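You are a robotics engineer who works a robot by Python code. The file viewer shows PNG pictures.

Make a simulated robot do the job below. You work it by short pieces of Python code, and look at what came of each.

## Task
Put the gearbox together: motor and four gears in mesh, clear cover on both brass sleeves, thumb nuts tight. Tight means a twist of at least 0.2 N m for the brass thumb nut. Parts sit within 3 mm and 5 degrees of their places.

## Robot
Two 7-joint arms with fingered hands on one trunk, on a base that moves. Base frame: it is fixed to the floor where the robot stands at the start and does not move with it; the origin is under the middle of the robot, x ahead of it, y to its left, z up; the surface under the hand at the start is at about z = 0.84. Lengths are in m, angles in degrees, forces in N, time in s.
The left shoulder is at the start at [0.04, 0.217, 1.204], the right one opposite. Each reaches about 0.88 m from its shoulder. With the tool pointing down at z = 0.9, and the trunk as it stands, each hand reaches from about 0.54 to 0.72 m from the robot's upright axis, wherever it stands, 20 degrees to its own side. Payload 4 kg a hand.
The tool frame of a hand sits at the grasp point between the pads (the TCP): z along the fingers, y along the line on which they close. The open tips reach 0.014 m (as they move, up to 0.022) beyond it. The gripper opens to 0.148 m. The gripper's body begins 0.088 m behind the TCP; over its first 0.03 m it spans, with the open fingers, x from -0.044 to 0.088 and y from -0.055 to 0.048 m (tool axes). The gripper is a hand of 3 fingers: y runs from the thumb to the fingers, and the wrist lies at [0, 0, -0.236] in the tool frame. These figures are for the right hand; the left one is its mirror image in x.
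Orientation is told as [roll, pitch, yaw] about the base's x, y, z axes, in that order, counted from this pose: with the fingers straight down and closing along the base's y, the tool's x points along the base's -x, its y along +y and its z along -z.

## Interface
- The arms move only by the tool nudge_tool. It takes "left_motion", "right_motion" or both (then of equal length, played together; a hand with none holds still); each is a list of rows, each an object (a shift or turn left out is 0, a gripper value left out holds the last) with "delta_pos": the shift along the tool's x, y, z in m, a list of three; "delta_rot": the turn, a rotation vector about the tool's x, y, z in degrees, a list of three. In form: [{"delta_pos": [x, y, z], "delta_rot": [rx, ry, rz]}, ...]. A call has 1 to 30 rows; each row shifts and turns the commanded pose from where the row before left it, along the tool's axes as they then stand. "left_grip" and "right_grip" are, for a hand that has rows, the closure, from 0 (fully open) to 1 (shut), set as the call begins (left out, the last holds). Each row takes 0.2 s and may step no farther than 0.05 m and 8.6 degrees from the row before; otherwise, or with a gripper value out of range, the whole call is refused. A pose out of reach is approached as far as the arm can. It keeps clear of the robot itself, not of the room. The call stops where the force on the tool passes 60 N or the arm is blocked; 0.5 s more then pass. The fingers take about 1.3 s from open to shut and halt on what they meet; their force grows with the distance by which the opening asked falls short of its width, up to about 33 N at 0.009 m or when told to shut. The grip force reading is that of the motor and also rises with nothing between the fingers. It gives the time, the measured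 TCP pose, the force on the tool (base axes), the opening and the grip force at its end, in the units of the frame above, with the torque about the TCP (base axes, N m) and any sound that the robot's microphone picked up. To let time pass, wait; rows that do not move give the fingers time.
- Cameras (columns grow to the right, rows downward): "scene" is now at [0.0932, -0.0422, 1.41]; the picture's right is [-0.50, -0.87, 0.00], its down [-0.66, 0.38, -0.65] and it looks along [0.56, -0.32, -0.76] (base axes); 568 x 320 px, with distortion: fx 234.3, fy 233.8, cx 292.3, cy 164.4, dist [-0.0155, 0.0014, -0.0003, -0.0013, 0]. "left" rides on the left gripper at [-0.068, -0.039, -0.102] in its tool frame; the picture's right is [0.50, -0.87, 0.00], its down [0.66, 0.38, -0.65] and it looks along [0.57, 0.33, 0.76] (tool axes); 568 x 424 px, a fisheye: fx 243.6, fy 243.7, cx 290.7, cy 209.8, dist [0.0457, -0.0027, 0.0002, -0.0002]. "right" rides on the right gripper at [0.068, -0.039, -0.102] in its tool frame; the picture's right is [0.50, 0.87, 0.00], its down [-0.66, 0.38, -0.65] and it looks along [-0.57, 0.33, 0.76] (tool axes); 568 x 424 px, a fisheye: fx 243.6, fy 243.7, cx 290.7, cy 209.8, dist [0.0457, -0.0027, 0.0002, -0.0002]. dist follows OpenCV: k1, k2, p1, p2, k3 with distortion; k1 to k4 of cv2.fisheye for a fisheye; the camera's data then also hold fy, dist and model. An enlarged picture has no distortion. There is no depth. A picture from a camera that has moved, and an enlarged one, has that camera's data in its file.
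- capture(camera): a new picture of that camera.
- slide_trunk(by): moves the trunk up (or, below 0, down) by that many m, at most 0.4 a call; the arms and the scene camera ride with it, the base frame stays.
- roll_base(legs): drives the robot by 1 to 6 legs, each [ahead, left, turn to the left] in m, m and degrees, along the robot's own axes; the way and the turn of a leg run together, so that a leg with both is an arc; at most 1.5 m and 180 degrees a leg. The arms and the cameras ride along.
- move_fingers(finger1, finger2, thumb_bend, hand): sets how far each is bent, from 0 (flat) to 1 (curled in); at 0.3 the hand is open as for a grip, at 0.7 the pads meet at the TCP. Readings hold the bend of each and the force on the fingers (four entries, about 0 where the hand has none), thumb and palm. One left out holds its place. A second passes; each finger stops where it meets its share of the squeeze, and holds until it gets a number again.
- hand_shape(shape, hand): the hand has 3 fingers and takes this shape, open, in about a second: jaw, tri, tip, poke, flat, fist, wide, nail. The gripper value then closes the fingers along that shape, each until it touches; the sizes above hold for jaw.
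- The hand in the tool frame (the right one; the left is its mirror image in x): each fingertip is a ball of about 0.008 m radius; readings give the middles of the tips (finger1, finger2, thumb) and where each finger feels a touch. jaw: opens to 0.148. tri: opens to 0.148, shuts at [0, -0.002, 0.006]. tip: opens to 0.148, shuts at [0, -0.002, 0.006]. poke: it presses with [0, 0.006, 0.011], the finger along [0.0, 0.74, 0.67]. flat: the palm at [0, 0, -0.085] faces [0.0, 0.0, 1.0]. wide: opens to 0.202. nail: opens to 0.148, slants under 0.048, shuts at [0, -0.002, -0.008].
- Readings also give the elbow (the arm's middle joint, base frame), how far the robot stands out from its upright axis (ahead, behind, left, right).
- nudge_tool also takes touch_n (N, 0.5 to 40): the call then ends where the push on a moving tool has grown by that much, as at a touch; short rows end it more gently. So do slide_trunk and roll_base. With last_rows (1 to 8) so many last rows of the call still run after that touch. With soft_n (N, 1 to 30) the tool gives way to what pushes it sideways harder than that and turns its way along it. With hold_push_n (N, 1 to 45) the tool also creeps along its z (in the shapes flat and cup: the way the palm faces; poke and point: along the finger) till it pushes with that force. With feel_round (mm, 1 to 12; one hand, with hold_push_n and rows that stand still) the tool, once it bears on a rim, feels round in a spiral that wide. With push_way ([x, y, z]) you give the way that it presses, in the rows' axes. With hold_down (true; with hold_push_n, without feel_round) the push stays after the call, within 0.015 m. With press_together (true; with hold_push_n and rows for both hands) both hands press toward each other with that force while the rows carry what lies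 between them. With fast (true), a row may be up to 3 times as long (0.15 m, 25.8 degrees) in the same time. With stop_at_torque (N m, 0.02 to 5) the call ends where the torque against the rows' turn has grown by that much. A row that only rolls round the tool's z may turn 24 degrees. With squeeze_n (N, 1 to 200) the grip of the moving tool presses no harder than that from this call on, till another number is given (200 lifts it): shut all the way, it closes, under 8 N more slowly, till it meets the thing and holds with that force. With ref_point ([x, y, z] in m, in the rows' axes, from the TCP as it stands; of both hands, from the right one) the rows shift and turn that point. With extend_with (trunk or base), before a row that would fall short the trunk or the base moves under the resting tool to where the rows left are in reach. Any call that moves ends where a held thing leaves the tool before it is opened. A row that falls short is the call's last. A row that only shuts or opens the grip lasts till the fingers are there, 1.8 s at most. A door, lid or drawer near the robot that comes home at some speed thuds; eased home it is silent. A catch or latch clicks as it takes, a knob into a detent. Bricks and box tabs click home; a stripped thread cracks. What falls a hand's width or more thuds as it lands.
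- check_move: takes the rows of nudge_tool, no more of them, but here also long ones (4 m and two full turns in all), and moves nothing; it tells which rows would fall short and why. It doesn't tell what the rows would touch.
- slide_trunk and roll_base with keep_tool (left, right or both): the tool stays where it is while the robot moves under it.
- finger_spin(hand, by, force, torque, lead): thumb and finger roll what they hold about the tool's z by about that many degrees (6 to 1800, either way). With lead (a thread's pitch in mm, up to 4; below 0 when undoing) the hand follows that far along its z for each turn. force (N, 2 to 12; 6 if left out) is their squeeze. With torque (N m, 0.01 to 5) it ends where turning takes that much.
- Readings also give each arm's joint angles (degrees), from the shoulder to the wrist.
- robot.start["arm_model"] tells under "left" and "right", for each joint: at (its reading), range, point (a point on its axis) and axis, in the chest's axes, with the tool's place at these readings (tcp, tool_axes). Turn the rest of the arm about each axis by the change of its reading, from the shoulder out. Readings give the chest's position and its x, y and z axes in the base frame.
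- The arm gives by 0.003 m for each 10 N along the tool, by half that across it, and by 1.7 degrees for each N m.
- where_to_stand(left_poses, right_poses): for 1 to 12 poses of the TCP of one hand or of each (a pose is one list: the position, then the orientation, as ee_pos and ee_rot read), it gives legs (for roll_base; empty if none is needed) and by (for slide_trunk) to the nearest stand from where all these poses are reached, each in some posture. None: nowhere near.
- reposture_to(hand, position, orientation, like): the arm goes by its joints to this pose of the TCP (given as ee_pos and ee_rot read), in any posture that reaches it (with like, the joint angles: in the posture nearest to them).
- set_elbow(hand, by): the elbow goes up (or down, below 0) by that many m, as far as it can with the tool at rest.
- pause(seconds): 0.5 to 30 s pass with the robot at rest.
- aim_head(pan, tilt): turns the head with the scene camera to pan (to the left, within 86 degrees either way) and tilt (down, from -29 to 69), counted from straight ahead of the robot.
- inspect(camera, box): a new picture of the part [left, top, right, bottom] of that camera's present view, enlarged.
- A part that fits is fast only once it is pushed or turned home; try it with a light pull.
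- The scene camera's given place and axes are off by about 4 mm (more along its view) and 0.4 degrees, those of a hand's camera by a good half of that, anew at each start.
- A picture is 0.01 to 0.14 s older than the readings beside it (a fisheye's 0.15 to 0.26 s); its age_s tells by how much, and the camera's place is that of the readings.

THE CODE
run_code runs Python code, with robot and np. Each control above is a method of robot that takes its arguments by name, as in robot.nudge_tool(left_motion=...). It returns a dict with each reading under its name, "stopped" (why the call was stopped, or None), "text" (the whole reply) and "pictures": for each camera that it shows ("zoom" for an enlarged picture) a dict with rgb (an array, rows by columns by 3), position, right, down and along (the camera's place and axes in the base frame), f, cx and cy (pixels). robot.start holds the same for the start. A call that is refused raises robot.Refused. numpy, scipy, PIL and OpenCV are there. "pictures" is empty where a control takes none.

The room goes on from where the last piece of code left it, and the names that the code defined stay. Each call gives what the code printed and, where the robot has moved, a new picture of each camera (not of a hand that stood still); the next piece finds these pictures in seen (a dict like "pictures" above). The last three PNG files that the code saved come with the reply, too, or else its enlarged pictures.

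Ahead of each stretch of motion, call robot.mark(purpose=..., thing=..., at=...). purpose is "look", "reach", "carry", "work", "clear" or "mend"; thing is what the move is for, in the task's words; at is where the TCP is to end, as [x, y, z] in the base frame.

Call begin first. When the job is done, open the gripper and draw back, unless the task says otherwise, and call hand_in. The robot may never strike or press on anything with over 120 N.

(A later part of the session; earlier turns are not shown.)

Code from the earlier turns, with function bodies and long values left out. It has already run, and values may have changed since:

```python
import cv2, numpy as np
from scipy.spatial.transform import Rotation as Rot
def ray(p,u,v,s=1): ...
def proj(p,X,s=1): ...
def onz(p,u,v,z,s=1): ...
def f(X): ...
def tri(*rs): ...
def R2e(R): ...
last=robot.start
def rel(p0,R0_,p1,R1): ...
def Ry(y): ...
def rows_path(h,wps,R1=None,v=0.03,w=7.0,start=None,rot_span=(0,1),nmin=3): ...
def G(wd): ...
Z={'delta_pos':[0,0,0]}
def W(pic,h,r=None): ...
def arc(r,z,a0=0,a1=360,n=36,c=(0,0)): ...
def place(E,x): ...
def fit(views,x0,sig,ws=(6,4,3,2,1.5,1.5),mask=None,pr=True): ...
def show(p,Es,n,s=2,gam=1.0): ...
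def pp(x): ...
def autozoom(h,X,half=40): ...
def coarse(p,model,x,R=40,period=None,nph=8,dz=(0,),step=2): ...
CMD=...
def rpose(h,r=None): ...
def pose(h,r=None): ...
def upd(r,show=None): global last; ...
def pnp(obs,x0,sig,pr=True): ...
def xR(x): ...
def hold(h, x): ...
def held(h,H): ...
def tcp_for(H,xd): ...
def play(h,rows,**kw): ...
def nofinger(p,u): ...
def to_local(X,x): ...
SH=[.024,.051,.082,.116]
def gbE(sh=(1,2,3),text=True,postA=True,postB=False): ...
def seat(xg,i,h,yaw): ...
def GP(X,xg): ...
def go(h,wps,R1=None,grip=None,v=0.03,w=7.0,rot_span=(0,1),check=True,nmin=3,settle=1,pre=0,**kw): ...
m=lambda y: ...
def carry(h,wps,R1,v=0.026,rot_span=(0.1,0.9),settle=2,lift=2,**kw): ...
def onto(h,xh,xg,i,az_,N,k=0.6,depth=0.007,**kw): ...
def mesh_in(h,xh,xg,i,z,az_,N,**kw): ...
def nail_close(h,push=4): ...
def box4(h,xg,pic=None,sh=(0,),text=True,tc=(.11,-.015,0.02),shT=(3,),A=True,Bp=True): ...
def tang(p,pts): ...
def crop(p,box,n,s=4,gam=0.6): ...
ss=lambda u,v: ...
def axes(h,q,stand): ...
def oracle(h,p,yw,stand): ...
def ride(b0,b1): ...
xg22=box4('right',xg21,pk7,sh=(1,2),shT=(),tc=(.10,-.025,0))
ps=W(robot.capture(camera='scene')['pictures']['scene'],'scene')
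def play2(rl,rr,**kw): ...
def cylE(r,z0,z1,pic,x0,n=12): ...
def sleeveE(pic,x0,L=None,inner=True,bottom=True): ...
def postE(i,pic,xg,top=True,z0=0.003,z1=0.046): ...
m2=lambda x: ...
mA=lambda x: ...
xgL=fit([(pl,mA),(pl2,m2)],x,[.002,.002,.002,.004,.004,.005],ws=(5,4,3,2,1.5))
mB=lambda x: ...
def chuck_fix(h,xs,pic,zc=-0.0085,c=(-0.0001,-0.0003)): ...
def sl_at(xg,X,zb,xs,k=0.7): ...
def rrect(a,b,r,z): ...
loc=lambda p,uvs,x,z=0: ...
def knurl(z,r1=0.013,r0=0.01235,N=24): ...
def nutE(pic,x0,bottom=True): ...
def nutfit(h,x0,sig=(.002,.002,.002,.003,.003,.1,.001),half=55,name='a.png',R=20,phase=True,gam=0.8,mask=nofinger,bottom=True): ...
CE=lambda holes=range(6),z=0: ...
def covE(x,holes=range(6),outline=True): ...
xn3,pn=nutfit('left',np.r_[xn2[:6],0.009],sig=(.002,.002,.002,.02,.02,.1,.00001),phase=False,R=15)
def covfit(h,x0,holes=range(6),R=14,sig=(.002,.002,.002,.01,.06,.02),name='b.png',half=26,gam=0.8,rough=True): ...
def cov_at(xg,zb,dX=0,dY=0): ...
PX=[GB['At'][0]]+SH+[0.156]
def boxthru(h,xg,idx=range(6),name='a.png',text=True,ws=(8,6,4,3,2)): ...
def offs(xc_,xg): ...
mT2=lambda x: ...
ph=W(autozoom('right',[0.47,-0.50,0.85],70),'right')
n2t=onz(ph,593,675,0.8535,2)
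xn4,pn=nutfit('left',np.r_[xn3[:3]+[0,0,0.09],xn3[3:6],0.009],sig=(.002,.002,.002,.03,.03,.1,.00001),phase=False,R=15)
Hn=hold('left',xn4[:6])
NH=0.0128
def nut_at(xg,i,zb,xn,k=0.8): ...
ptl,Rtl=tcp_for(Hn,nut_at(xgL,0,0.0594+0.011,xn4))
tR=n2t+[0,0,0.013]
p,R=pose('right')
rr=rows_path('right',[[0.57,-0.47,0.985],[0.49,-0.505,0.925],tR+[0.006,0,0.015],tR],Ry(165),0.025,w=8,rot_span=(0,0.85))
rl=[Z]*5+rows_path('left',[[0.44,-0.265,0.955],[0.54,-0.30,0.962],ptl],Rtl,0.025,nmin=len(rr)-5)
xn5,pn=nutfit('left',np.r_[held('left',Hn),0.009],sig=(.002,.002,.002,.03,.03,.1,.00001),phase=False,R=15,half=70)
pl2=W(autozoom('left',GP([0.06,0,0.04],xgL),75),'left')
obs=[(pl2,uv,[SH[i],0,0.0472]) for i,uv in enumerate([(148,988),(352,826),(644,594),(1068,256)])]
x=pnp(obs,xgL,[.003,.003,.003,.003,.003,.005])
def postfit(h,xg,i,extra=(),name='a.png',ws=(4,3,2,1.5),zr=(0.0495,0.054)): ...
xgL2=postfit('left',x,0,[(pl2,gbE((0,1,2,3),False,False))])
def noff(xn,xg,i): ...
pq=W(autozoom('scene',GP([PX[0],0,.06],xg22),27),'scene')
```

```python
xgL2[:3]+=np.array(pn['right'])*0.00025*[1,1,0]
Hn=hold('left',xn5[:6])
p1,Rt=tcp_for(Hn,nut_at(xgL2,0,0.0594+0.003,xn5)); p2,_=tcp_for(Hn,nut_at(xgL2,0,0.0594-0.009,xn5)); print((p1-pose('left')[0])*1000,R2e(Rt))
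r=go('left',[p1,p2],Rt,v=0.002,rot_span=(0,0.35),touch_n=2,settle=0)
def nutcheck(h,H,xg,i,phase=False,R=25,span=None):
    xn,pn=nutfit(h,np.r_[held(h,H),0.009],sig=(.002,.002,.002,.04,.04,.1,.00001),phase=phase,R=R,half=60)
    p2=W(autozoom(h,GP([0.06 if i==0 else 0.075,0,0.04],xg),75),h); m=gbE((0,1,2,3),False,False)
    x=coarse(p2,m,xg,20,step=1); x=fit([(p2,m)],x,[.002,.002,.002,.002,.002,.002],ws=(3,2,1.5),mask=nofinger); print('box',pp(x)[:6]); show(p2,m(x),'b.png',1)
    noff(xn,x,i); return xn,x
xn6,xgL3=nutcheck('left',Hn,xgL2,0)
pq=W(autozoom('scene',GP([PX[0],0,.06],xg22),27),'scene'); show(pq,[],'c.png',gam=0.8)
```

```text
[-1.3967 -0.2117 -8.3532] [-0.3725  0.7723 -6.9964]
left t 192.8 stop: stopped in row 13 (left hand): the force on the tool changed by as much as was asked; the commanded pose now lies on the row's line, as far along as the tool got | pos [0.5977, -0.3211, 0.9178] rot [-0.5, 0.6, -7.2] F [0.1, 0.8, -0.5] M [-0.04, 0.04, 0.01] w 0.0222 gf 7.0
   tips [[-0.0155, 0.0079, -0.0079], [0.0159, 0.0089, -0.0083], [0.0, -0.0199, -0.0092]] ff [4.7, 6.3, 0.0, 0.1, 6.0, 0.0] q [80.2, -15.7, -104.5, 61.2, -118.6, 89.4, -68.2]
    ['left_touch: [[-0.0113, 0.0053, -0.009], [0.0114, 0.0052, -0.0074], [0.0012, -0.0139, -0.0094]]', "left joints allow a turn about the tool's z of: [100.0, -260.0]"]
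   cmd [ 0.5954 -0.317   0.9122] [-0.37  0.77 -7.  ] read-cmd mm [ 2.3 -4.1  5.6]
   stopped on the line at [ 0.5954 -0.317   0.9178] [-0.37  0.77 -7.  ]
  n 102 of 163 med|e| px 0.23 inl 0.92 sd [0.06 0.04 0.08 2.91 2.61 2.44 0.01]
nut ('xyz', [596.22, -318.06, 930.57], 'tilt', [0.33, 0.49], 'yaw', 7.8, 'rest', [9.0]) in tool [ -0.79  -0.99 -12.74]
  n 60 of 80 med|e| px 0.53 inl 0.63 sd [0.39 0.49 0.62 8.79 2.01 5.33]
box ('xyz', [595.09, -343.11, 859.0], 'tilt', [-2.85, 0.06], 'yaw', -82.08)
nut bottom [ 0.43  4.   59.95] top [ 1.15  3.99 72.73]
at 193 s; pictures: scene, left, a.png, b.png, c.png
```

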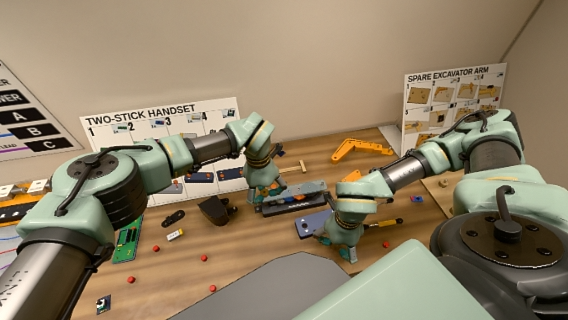

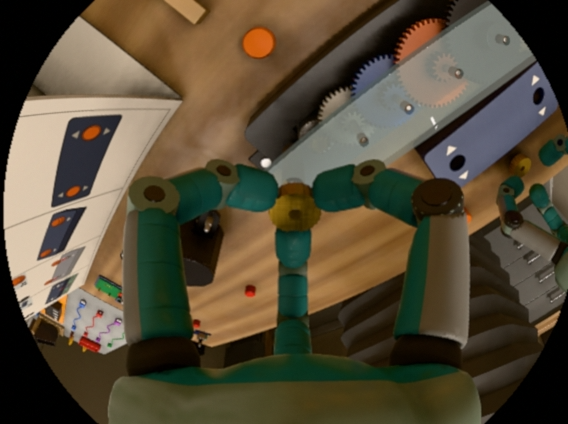

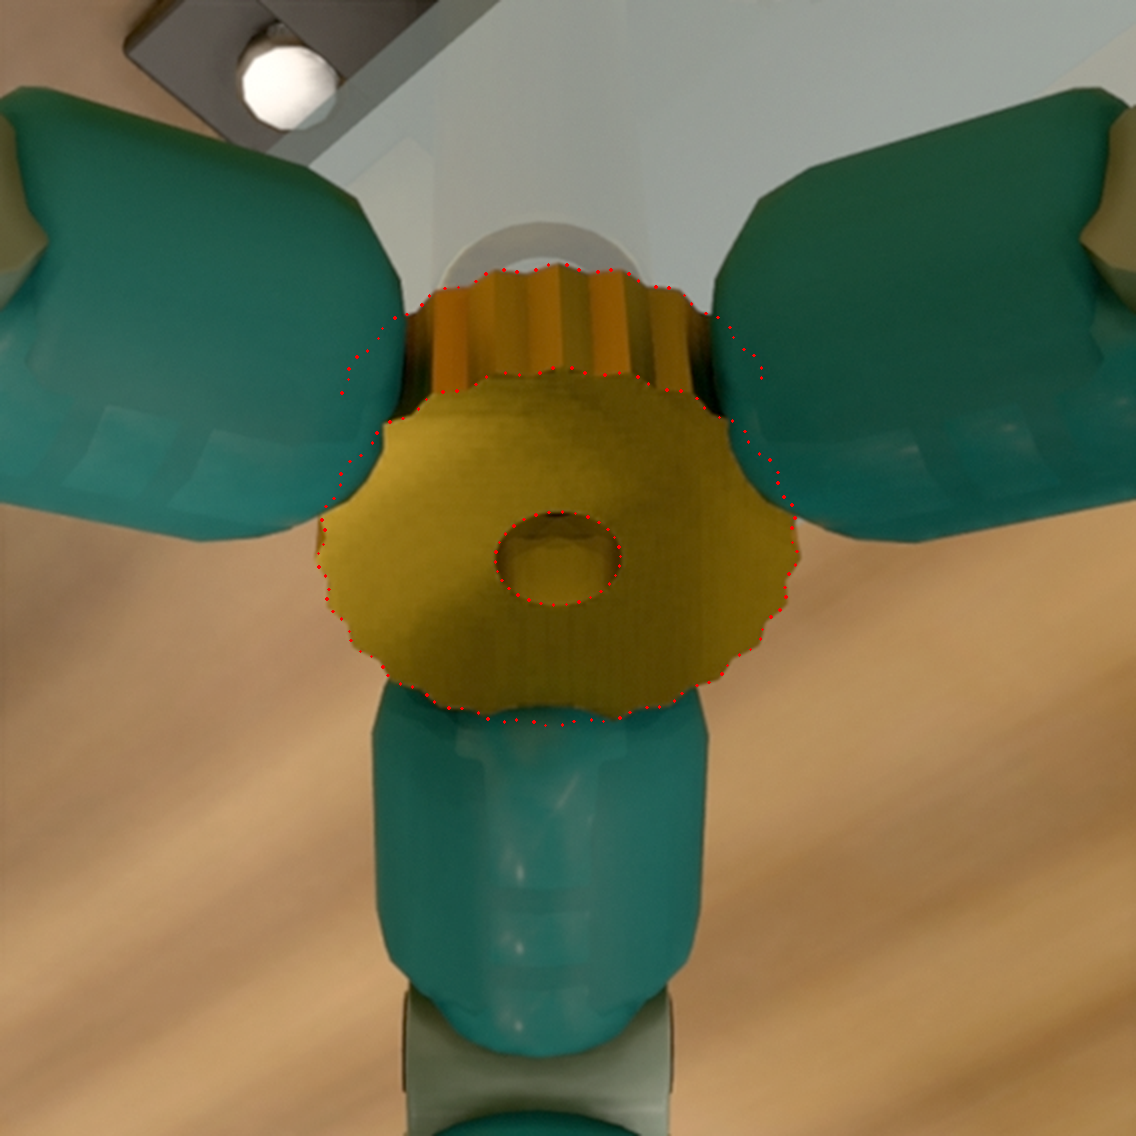

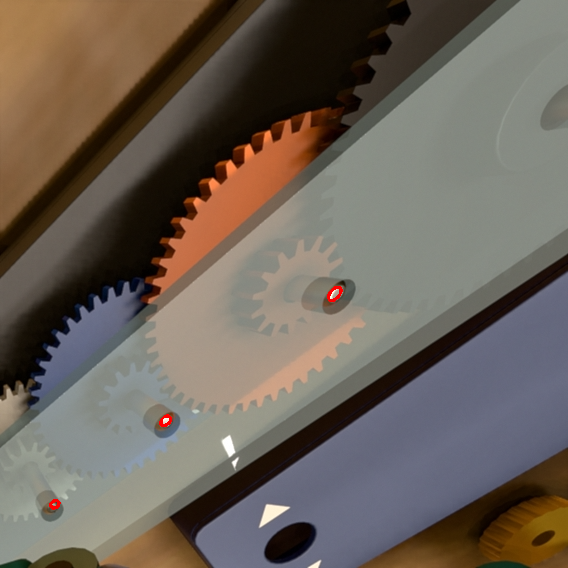

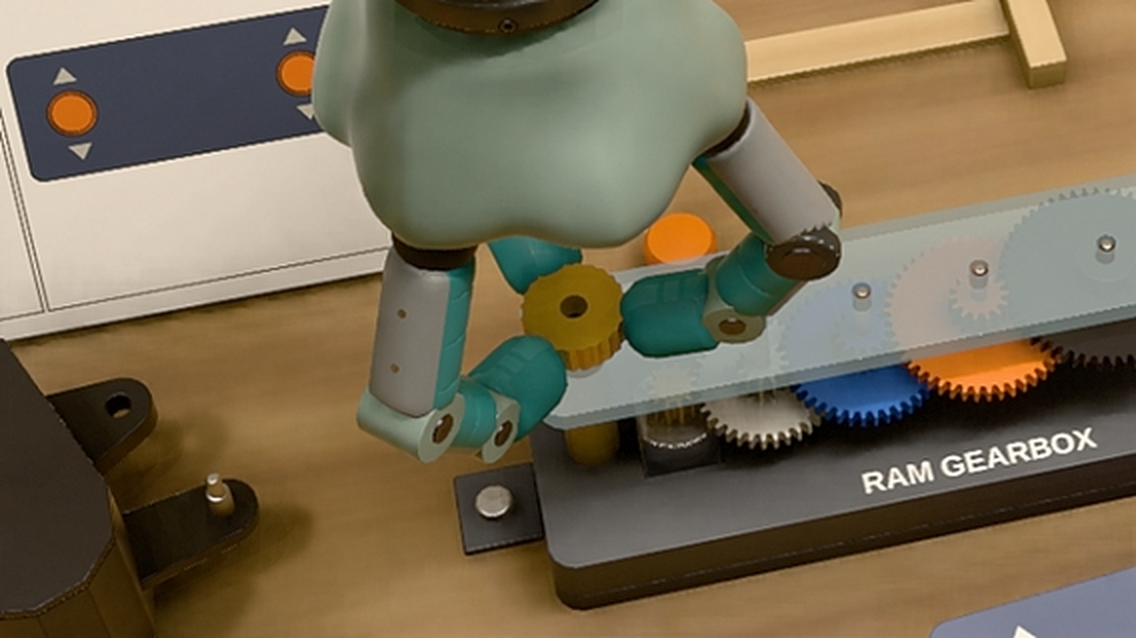

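```python
def scene_nut(i,z0,name='c.png'):
    pq=W(autozoom('scene',GP([PX[i],0,.06],xg22),27),'scene')
    E0=np.vstack([arc(0.00335,0,n=40),arc(0.0127,0,n=60)]); x=np.r_[GP([PX[i],0,z0],xgS),0,0,0]
    x=coarse(pq,lambda y: place(E0,y),x,12,step=1); x=fit([(pq,lambda y: place(E0,y))],x,[.001,.001,.001,0,0,0],ws=(2,1.5),mask=nofinger,pr=False)
    o=pq['position']; d=(x[:3]-o)/np.linalg.norm(x[:3]-o); a=GP([PX[i],0,0],xgS); X,e=tri((o,d),(a,xR(xgS)[:,2]))
    zt=to_local(X,xgS)[2]; print('scene: nut top at',round(zt*1000,2),'miss',e)
    show(pq,place(E0,x),name,2,0.8); return zt
# the box as the scene camera sees it from here
pS=W(autozoom('scene',GP([.067,0,.03],xg22),30),'scene'); mS=gbE((0,1,2,3),True,False,True)
xgS=coarse(pS,mS,xg22,20,step=1); xgS=fit([(pS,mS)],xgS,[.002,.002,.002,.002,.002,.004],ws=(3,2,1.5)); print(pp(xgS)); show(pS,mS(xgS),'b.png')
z_a=scene_nut(0,0.067,'a.png')
robot.mark(purpose='work',thing='brass thumb nut',at=(rpose('left')[0]-[0,0,0.005]).tolist())
r=robot.finger_spin(hand='left',by=360,lead=1.0,torque=0.25); print(r['text'][-900:]); upd(r,'left')
z_b=scene_nut(0,0.066)
```

```text
n 310 of 330 med|e| px 0.18 inl 0.95 sd [0.44 0.1  0.75 2.44 3.24 2.27]
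('xyz', [598.73, -342.96, 864.2], 'tilt', [-0.05, -0.87], 'yaw', -83.63, 'rest', [])
scene: nut top at 66.44 miss [0.2, 0.2]

left_elbow: [0.4238, -0.12, 1.2558]
right_ee_pos: [0.4441, -0.5118, 0.8652]
right_ee_rot: [-0.2, 0.0, 165.3]
right_contact_force: [0.1, -0.3, -0.2]
right_mean force: [-0.08, -0.19, 0.01]
right_moment: [-0.05, 0.03, 0.0]
right_width: 0.0365
right_finger_force: 0.1
right_shape: nail
right_bend: [0.65, 0.65, 0.54]
right_finger forces: [0.0, 0.1, 0.0, 0.1, 0.0, 0.1]
right_fingertips: [[0.0229, 0.013, -0.0081], [-0.0217, 0.0132, -0.0078], [0.0001, -0.0259, -0.0082]]
right_joint angles: [58.2, 66.2, -104.2, 140.4, -159.3, 88.5, 3.8]
right_elbow: [0.4867, -0.7706, 1.1977]
trunk travel left (down, up): [-0.465, 0.041]
robot x, y, heading: [0.1077, -0.3461, 23.0]
stands out: [0.538, 0.276, 0.282, 0.608]
chest position: [0.1105, -0.3458, 1.2947]
chest axes: [[0.9204, 0.3909, -0.0039], [-0.3909, 0.9204, 0.0024], [0.0045, -0.0007, 1.0]]
head pan, tilt: [-29.9, 49.3]
fingers rolled: 360.0
strokes: 3
left t 220.1 stop: None | pos [0.5954, -0.3217, 0.9163] rot [-0.5, 0.5, -7.1] F [0.2, -0.5, 0.3] M [0.0, 0.01, 0.03] w 0.0324 gf 0.2
   tips [[-0.0216, 0.0123, -0.0081], [0.0207, 0.0118, -0.0075], [0.0005, -0.0244, -0.0089]] ff [0.0, 0.0, 0.1, 0.1, 0.1, 0.0] q [85.0, -17.1, -113.2, 61.4, -106.2, 81.0, -65.1]
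    ['left_mean force: [-0.01, 0.1, -0.43]', 'fingers rolled: 360.0', 'strokes: 3']
scene: nut top at 65.32 miss [0.2, 0.2]
at 220 s; pictures: scene, left, b.png, a.png, c.png
```

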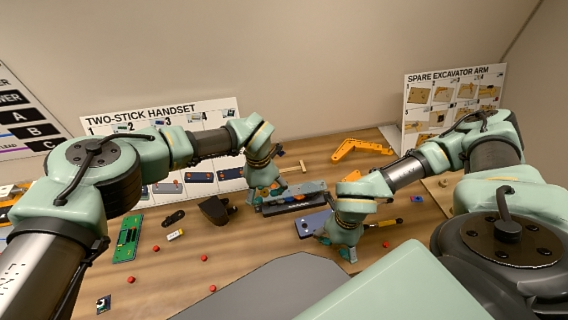

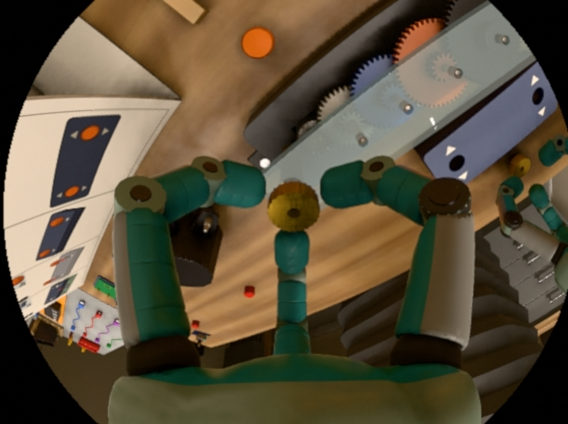

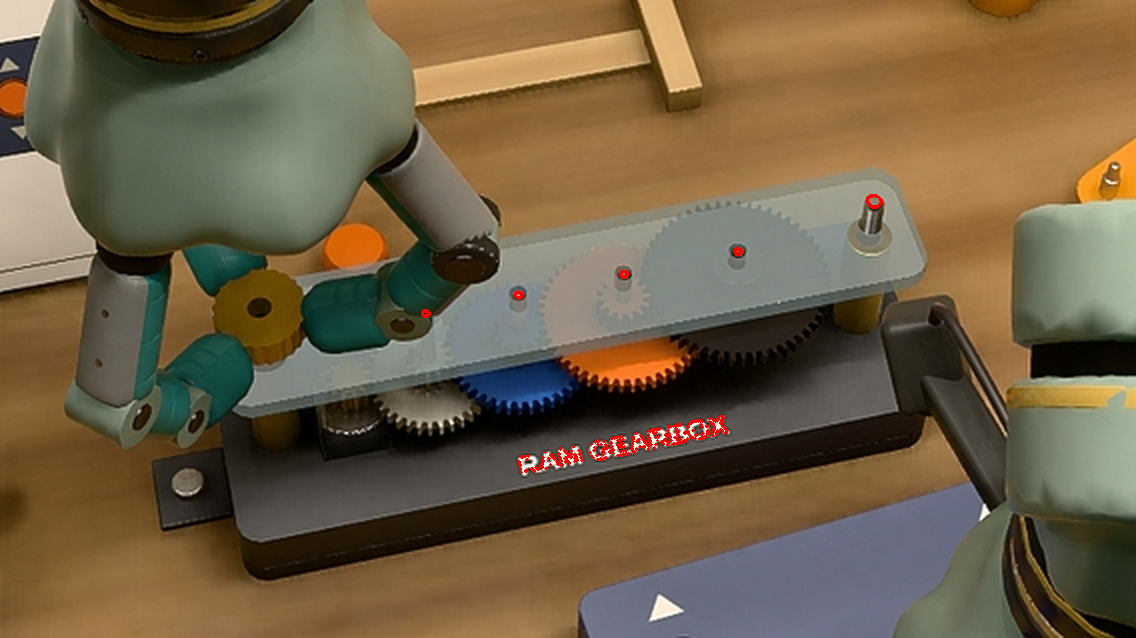

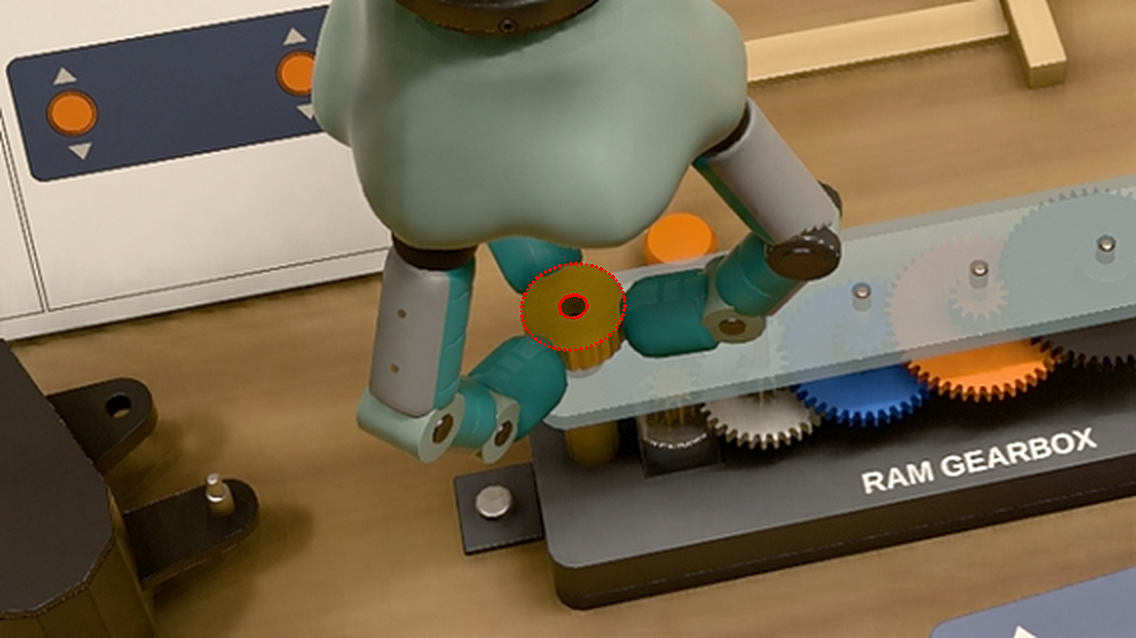

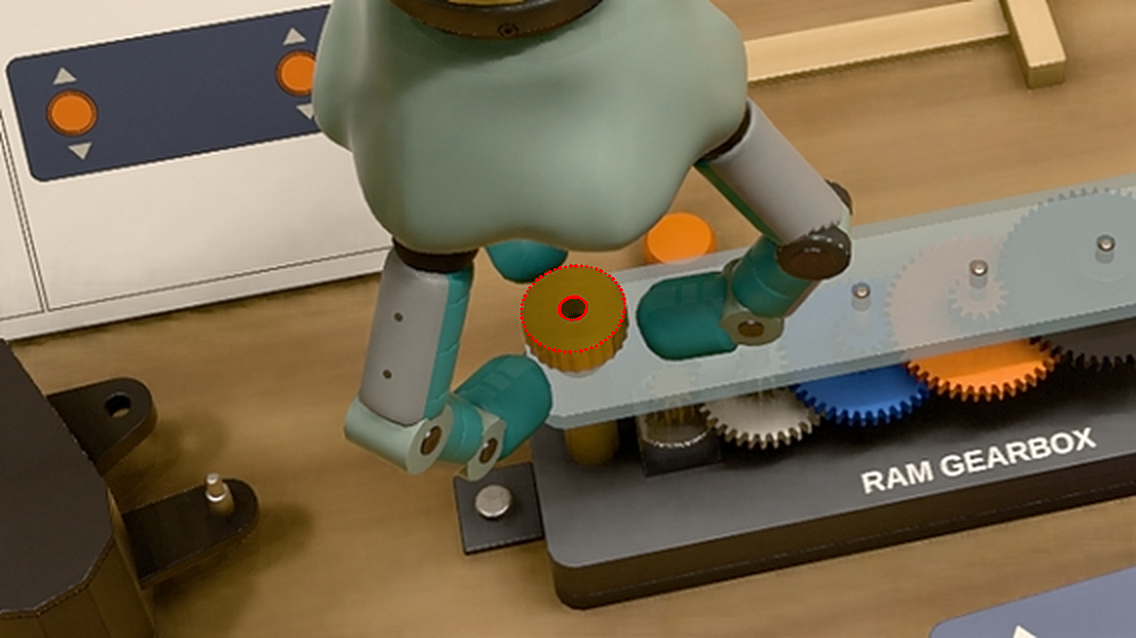

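```python
print(r['text'][:300]); print([k for k in r if 'sound' in k or 'heard' in k])
BL=onz(ps,208,392,0.84,2); BR=onz(ps,500,343,0.84,2); e=(BR-BL)/np.linalg.norm(BR-BL)
o,d=ray(ps,113,173,2); TL=o+d*((BL-o)@e)/(d@e); print('BL',f(BL),'BR',f(BR),'TL',f(TL),'lean',np.degrees(np.arctan2(np.linalg.norm((TL-BL)[:2]),TL[2]-0.84)))
TR=TL+(BR-BL); print('TR',f(TR),proj(ps,TR,2),'(463,136)')
A=GP([PX[0],0,0],xgS)
for z in (0.93,0.97,1.0,1.03,1.06):
    q=BR+(TR-BR)*(z-0.84)/(TR[2]-0.84); print(z,'edge dist',round(np.linalg.norm((q-A)[:2]),4))
pq=W(autozoom('scene',A+[0.03,-0.02,0.13],45),'scene'); p,R=rpose('left')
c0=p+R@np.array([-0.068,-0.039,-0.102]); print(np.round(c0,3))
show(pq,[place(arc(r_,0,n=120),np.r_[p[:2],p[2]+0.115,0,0,0]) for r_ in (0.09,0.11,0.13)],'a.png',2)
print(robot.check_move(left_motion=[{'delta_rot':[0,0,-22]}]*10)['text'])
print(last['left_joint angles'],last["left joints allow a turn about the tool's z of"] if "left joints allow a turn about the tool's z of" in last else None)
```

```text
clock: 220.1
left_ee_pos: [0.5954, -0.3217, 0.9163]
left_ee_rot: [-0.5, 0.5, -7.1]
left_contact_force: [0.2, -0.5, 0.3]
left_mean force: [-0.01, 0.1, -0.43]
left_moment: [0.0, 0.01, 0.03]
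left_width: 0.0324
left_finger_force: 0.2
left_shape: nail
left_bend: [0.66, 0.66, 0.54]
left_finger forces: [0.
[]
BL [0.637, 0.142, 0.84] BR [0.6789, -0.2776, 0.84] TL [0.7852, 0.1568, 1.1044] lean 29.395222627326763
TR [0.8271, -0.2628, 1.1044] [462.0802 135.3699] (463,136)
0.93 edge dist 0.1416
0.97 edge dist 0.1635
1.0 edge dist 0.1801
1.03 edge dist 0.1967
1.06 edge dist 0.2133
[ 0.659 -0.368  1.018]
every row is in reach
left fingertips at the last pose, as now bent (base frame): [[0.585, -0.343, 0.925], [0.62, -0.32, 0.925], [0.583, -0.301, 0.926]]
[85.0, -17.1, -113.2, 61.4, -106.2, 81.0, -65.1] None
at 220 s; pictures: scene, a.png
```

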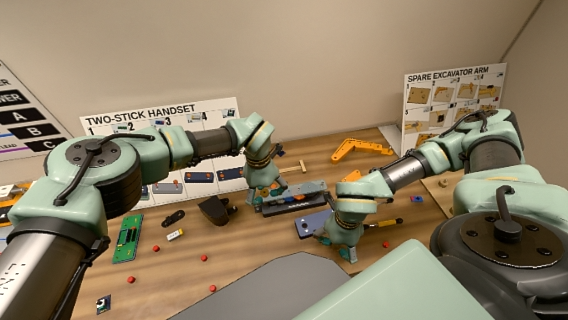

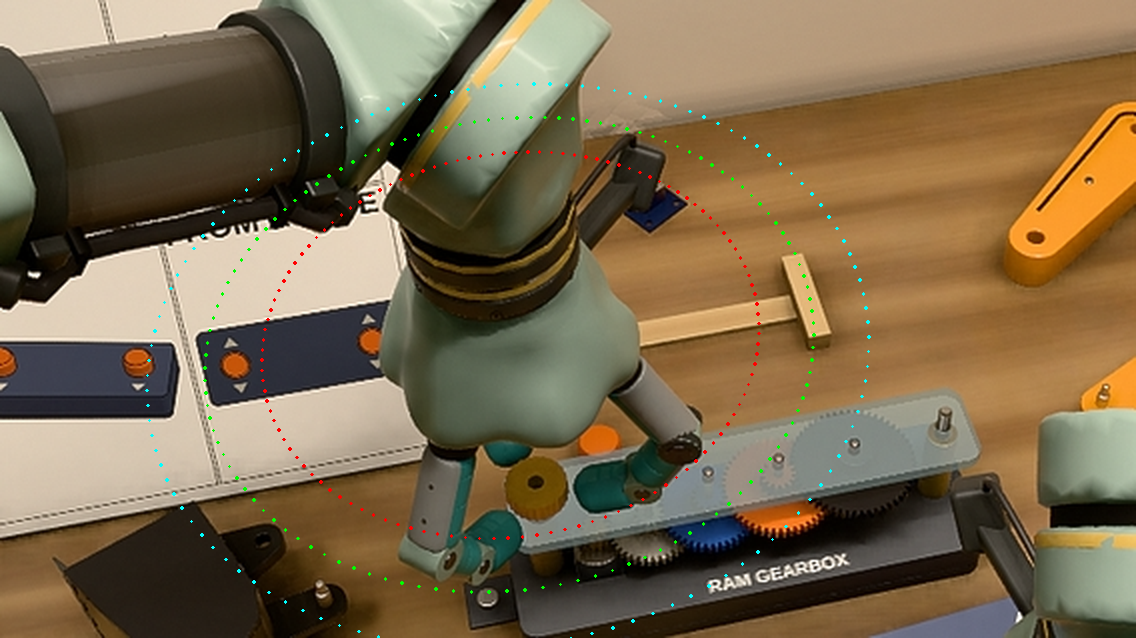

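```python
CMD['left']=(CMD['left'][0]-[0,0,0.001],CMD['left'][1])
xn7,pn=nutfit('left',np.r_[held('left',hold('left',xn6[:6]))[:3]-[0,0,0.001],0,0,0,0.009],sig=(.002,.002,.002,.03,.03,.1,.00001),R=25,half=60)
```

```text
n 143 of 163 med|e| px 0.18 inl 0.92 sd [0.06 0.04 0.08 2.27 2.   2.02 0.04]
nut ('xyz', [597.05, -317.87, 929.36], 'tilt', [0.11, 0.14], 'yaw', 12.35, 'rest', [8.78]) in tool [ -1.59  -0.69 -12.54]
at 220 s; pictures: a.png
```

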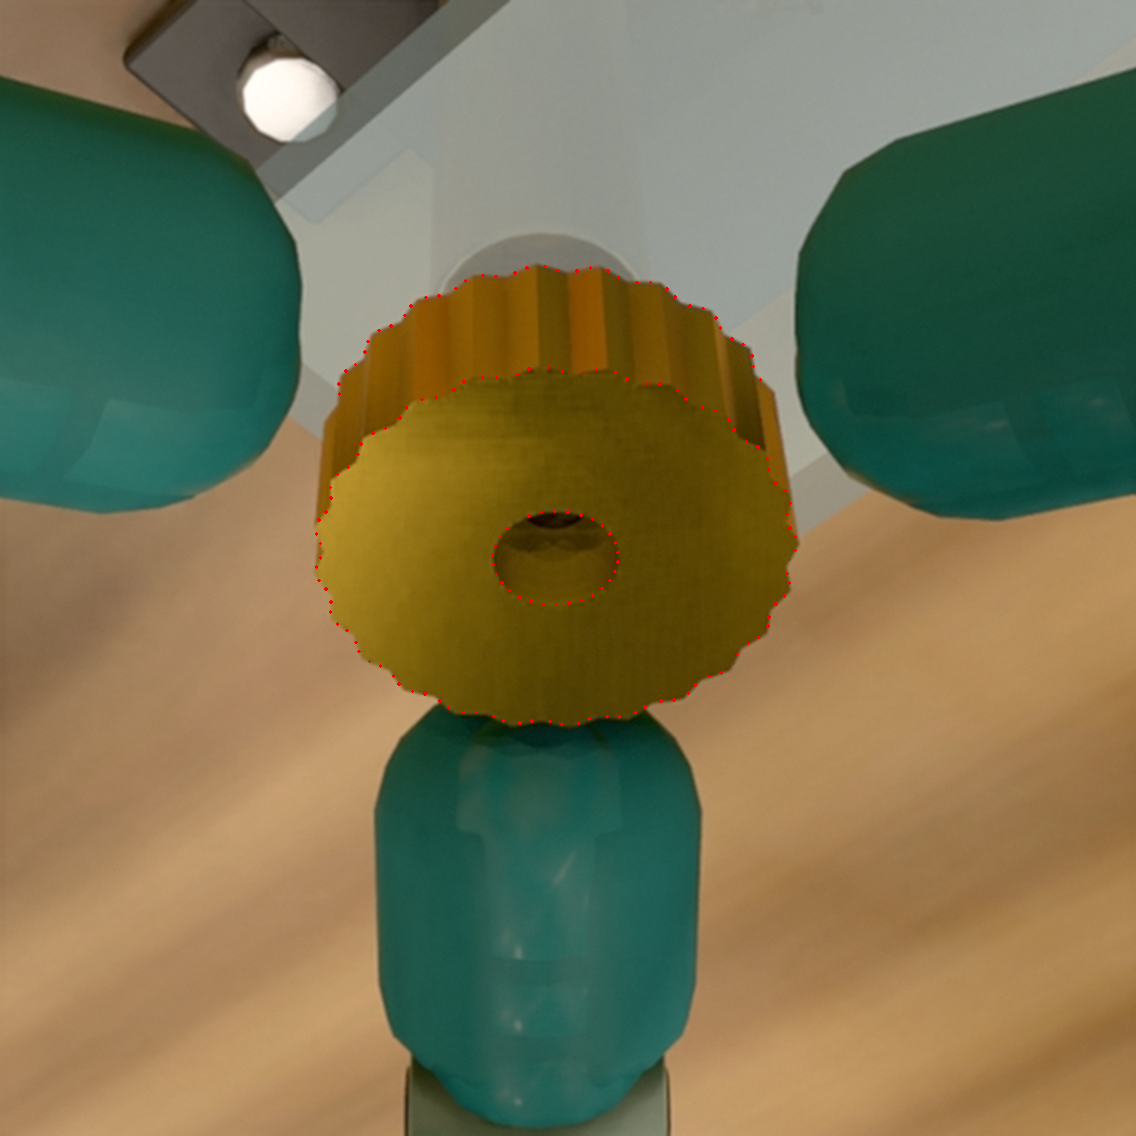

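```python
def rollrows(total,dz=0.0,peak=23.9,ramp=(0.35,0.7),tail=None):
    tail=ramp[::-1] if tail is None else tail
    n=max(0,int(np.ceil(abs(total)/peak-sum(ramp)-sum(tail)))); w=np.r_[ramp,np.ones(n),tail]; w=w/w.sum()
    return [dict(delta_rot=[0,0,float(total*k)],**({'delta_pos':[0,0,float(dz*k)]} if dz else {})) for k in w]
p,R=pose('left'); p1=np.r_[xn7[:2],xn7[2]-0.0120]; R1=Ry(-7+6)
rows=[rel(p,R,p1,R1)]+rollrows(-214,ramp=(0.6,))+[Z]
print(len(rows),robot.check_move(left_motion=rows)['text'])
r=play('left',rows,left_grip=G(0.035))
xn8,pn=nutfit('left',np.r_[xn7[:6],0.009],sig=(.002,.002,.002,.03,.03,.1,.00001),R=35,half=60); print(np.degrees(xn8[5])%15,np.degrees(xn7[5])%15)
```

```text
12 every row is in reach
left fingertips at the last pose, as now bent (base frame): [[0.586, -0.344, 0.926], [0.622, -0.321, 0.926], [0.584, -0.302, 0.927]]
left t 223.1 stop: None | pos [0.5984, -0.3237, 0.9169] rot [-0.2, 0.1, -147.2] F [0.0, 0.2, 0.0] M [-0.01, 0.0, -0.02] w 0.0343 gf 0.1
   tips [[-0.0221, 0.013, -0.0079], [0.0224, 0.0124, -0.0083], [-0.0002, -0.0245, -0.0089]] ff [0.0, 0.1, 0.0, 0.0, 0.0, 0.0] q [75.6, -15.3, -96.9, 61.0, -130.7, 96.9, 148.6]
    ["left joints allow a turn about the tool's z of: [320.0, -40.0]"]
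   cmd [ 0.597  -0.3179  0.9174] [   0.    0. -147.] read-cmd mm [ 1.4 -5.8 -0.5]
  n 148 of 163 med|e| px 0.17 inl 0.98 sd [0.08 0.01 0.09 2.02 2.13 1.84 0.04]
nut ('xyz', [593.66, -317.77, 930.07], 'tilt', [-0.36, 0.07], 'yaw', 12.27, 'rest', [8.79]) in tool [ -2.79  -1.93 -12.71]
12.27202583065108 12.345613791167025
at 223 s; pictures: scene, left, a.png
```

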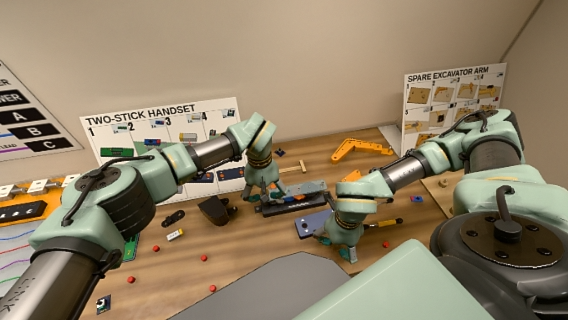

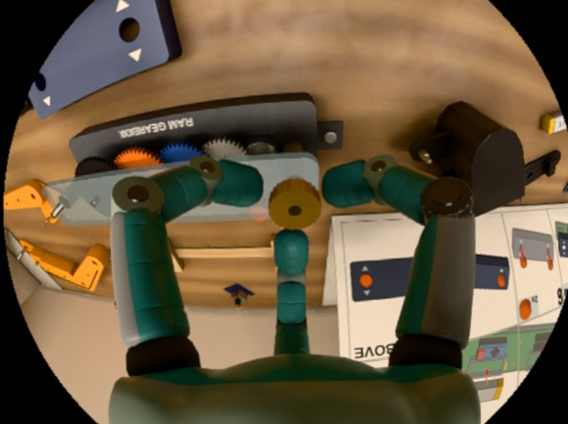

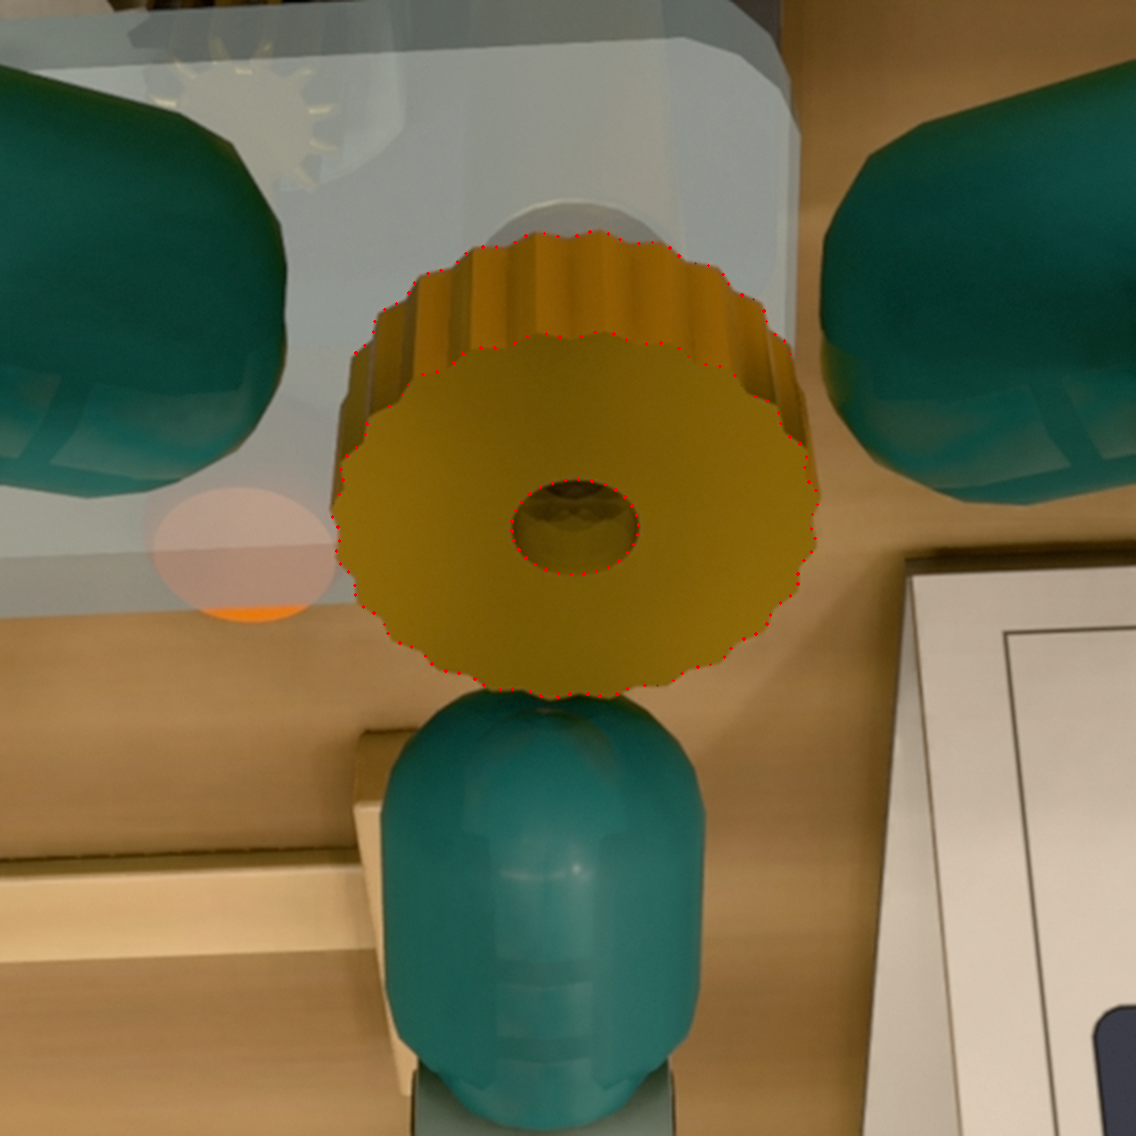

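```python
p,R=pose('left'); d=R.T@np.array([-0.0014,0.0005,0])
rows=[{'delta_pos':d.tolist()},Z,Z,Z]+rollrows(305,dz=0.00085)
print(len(rows),robot.check_move(left_motion=rows)['text'][:200])
try:
    r=play('left',rows,left_grip=1.0,squeeze_n=6,stop_at_torque=0.14)
except robot.Refused as e_:
    print('REFUSED',e_)
z_c=scene_nut(0,0.0645)
xn9,pn=nutfit('left',np.r_[CMD['left'][0]+[0,0,0.0125],0,0,0,0.009],sig=(.002,.002,.002,.03,.03,.1,.00001),R=35,half=60)
```

```text
19 every row is in reach
left fingertips at the last pose, as now bent (base frame): [[0.608, -0.344, 0.925], [0.61, -0.3, 0.925], [0.571, -0.321, 0.926]]
left t 228.3 stop: None | pos [0.5969, -0.3212, 0.9154] rot [0.1, 0.0, -91.9] F [2.0, 0.4, -0.1] M [-0.03, 0.04, 0.0] w 0.023 gf 6.2
   tips [[-0.0159, 0.0099, -0.0086], [0.0169, 0.0105, -0.0086], [-0.0004, -0.0203, -0.009]] ff [4.2, 3.6, 0.0, 0.0, 1.6, 0.0] q [88.5, -18.8, -119.4, 62.1, -98.1, 75.1, -147.5]
    ['left_touch: [[-0.0108, 0.0067, -0.0085], [0.0113, 0.0071, -0.0086], [0.0, -0.0132, -0.0092]]', "left joints allow a turn about the tool's z of: [20.0, -330.0]"]
   cmd [ 0.5956 -0.3174  0.9165] [  0.   0. -92.] read-cmd mm [ 1.3 -3.8 -1.1]
scene: nut top at 74.24 miss [2.7, 2.7]
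  n 109 of 163 med|e| px 0.15 inl 0.96 sd [0.03 0.05 0.07 2.29 2.73 2.28 0.01]
nut ('xyz', [595.31, -318.71, 928.25], 'tilt', [0.43, -0.37], 'yaw', 8.56, 'rest', [9.0]) in tool [ -1.36  -0.29 -11.73]
at 228 s; pictures: scene, left, c.png, a.png
```

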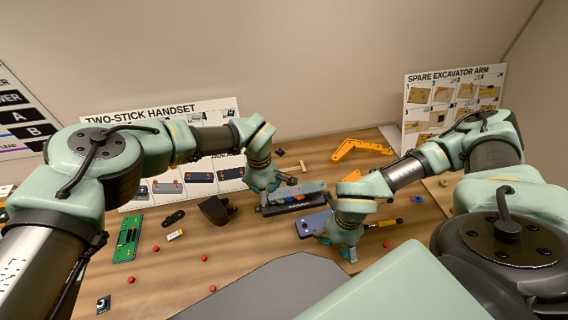

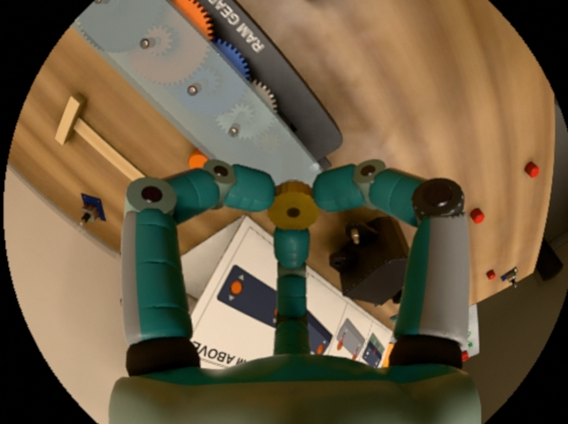

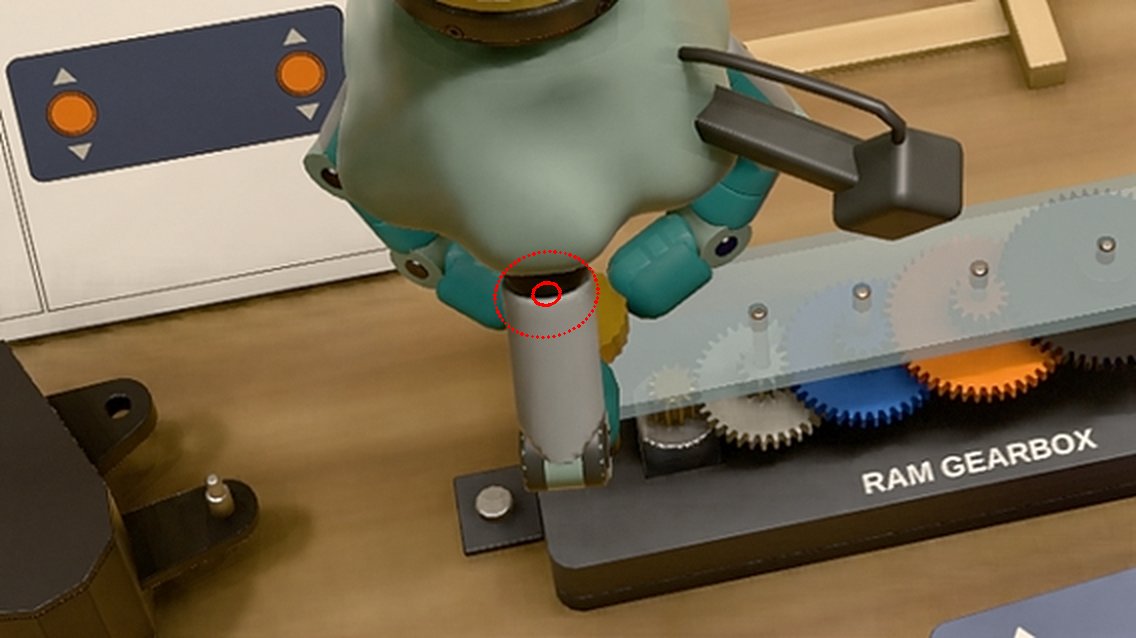

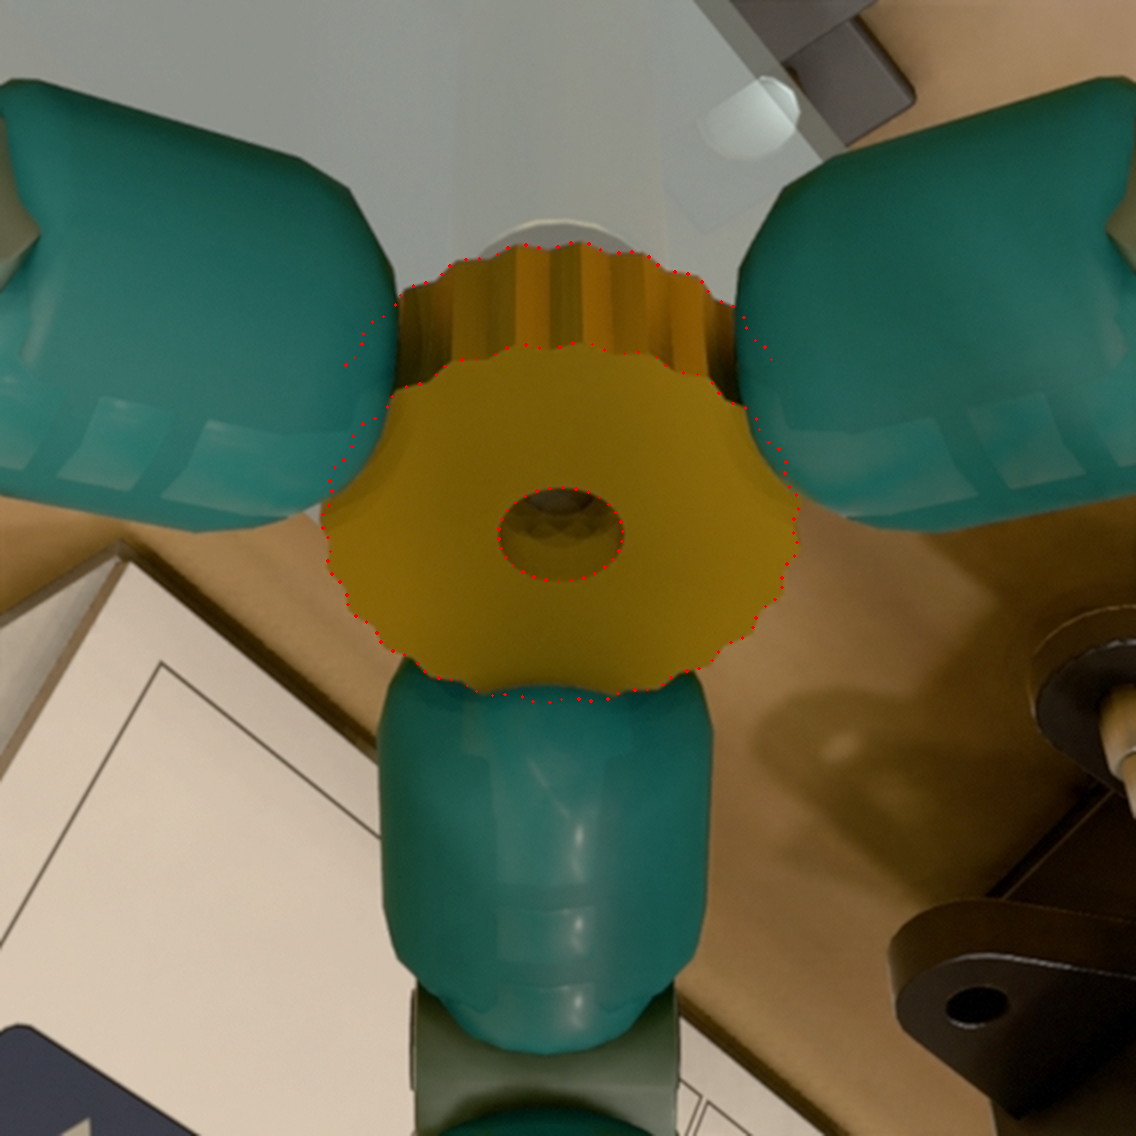

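```python
def rewind(h,ang,shift=(0,0,0)):
    p,R=pose(h); rows=[Z,{'delta_pos':(R.T@np.array(shift,float)).tolist()}]+rollrows(-ang)
    return play(h,rows,**{h+'_grip':G(0.035)})
def stroke(h,ang,tq=0.14,sq=6,**kw):
    rows=[Z,Z,Z,Z]+rollrows(ang,dz=0.001*ang/360,**kw)
    return play(h,rows,**{h+'_grip':1.0},squeeze_n=sq,stop_at_torque=tq)
def nutnow(h,name='a.png'):
    x,pn=nutfit(h,np.r_[CMD[h][0]+[0,0,0.0123],0,0,0,0.009],sig=(.002,.002,.002,.03,.03,.1,.00001),R=35,half=60,name=name); return x
for k_ in range(2):
    r=rewind('left',305,(0.0003 if k_==0 else 0,0,-0.0004 if k_==0 else 0)); x=nutnow('left','b.png')
    r=stroke('left',305); x=nutnow('left')
    if r['stopped']: break
```

```text
left t 233.2 stop: None | pos [0.5969, -0.3213, 0.9148] rot [-0.1, 0.4, -147.0] F [-0.5, 1.0, 0.2] M [-0.05, -0.01, -0.02] w 0.0345 gf 0.1
   tips [[-0.0224, 0.0133, -0.0075], [0.0212, 0.0127, -0.0078], [0.0, -0.0262, -0.0077]] ff [0.0, 0.0, 0.0, 0.0, 0.0, 0.0] q [76.2, -15.0, -98.5, 61.8, -128.7, 95.1, 150.2]
    ["left joints allow a turn about the tool's z of: [320.0, -40.0]"]
   cmd [ 0.5959 -0.3174  0.9161] [   0.    0. -147.] read-cmd mm [ 1.  -3.9 -1.3]
  n 145 of 163 med|e| px 0.17 inl 0.95 sd [0.09 0.01 0.09 1.99 2.35 2.   0.04]
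nut ('xyz', [595.24, -318.9, 928.98], 'tilt', [-0.13, 0.44], 'yaw', 9.14, 'rest', [8.77]) in tool [ -1.43   0.9  -12.87]
left t 238.1 stop: None | pos [0.5963, -0.3227, 0.9141] rot [-0.2, -0.1, -91.8] F [0.3, -0.6, 1.2] M [0.02, 0.03, 0.01] w 0.0233 gf 4.4
   tips [[-0.0167, 0.0096, -0.0092], [0.0161, 0.0092, -0.0078], [0.0005, -0.0195, -0.0085]] ff [3.9, 3.1, 0.1, 0.0, 2.4, 0.0] q [88.5, -18.9, -119.5, 61.8, -97.9, 75.2, -147.9]
    ['left_touch: [[-0.011, 0.0061, -0.0092], [0.01, 0.0064, -0.0082], [0.0002, -0.0128, -0.0086]]', "left joints allow a turn about the tool's z of: [20.0, -330.0]"]
   cmd [ 0.5959 -0.3174  0.9153] [  0.   0. -92.] read-cmd mm [ 0.4 -5.3 -1.2]
  n 107 of 163 med|e| px 0.19 inl 0.96 sd [0.03 0.06 0.08 2.42 2.88 2.47 0.01]
nut ('xyz', [596.15, -318.55, 927.91], 'tilt', [0.46, -0.49], 'yaw', 7.94, 'rest', [9.0]) in tool [ -1.17   0.25 -12.65]
left t 242.9 stop: None | pos [0.596, -0.3228, 0.915] rot [0.0, 0.2, -147.2] F [-0.5, -0.2, -0.1] M [0.01, 0.0, -0.02] w 0.0348 gf 0.0
   tips [[-0.0222, 0.013, -0.0083], [0.0217, 0.0129, -0.0082], [0.0002, -0.0251, -0.0088]] ff [0.0, 0.0, 0.0, 0.0, 0.0, 0.1] q [76.4, -15.1, -98.8, 61.9, -128.2, 94.8, 150.3]
    ["left joints allow a turn about the tool's z of: [320.0, -40.0]"]
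   cmd [ 0.5959 -0.3174  0.9153] [   0.    0. -147.] read-cmd mm [ 0.1 -5.4 -0.3]
  n 142 of 163 med|e| px 0.19 inl 0.96 sd [0.09 0.01 0.1  2.05 2.37 2.04 0.05]
nut ('xyz', [594.8, -318.23, 928.36], 'tilt', [-0.06, 0.14], 'yaw', 9.4, 'rest', [8.8]) in tool [ -1.43   0.1  -13.1 ]
left t 247.9 stop: None | pos [0.5952, -0.3225, 0.9144] rot [-0.1, 0.0, -91.9] F [1.2, -1.5, -0.4] M [0.01, 0.02, 0.06] w 0.0229 gf 4.0
   tips [[-0.0161, 0.0099, -0.0075], [0.016, 0.0093, -0.0075], [-0.0007, -0.0194, -0.0088]] ff [4.3, 3.7, 0.0, 0.0, 2.5, 0.0] q [88.4, -19.1, -120.0, 61.6, -97.4, 74.7, -147.9]
    ['left_touch: [[-0.0107, 0.0073, -0.008], [0.011, 0.0067, -0.0079], [-0.0009, -0.0138, -0.0096]]', "left joints allow a turn about the tool's z of: [20.0, -330.0]"]
   cmd [ 0.5959 -0.3174  0.9144] [  0.   0. -92.] read-cmd mm [-0.7 -5.1 -0. ]
  n 104 of 163 med|e| px 0.16 inl 0.98 sd [0.03 0.05 0.07 2.4  2.78 2.41 0.01]
nut ('xyz', [596.2, -318.39, 927.16], 'tilt', [0.36, -0.47], 'yaw', 6.52, 'rest', [9.0]) in tool [ -1.02   0.29 -12.75]
at 248 s; pictures: scene, b.png, a.png
```

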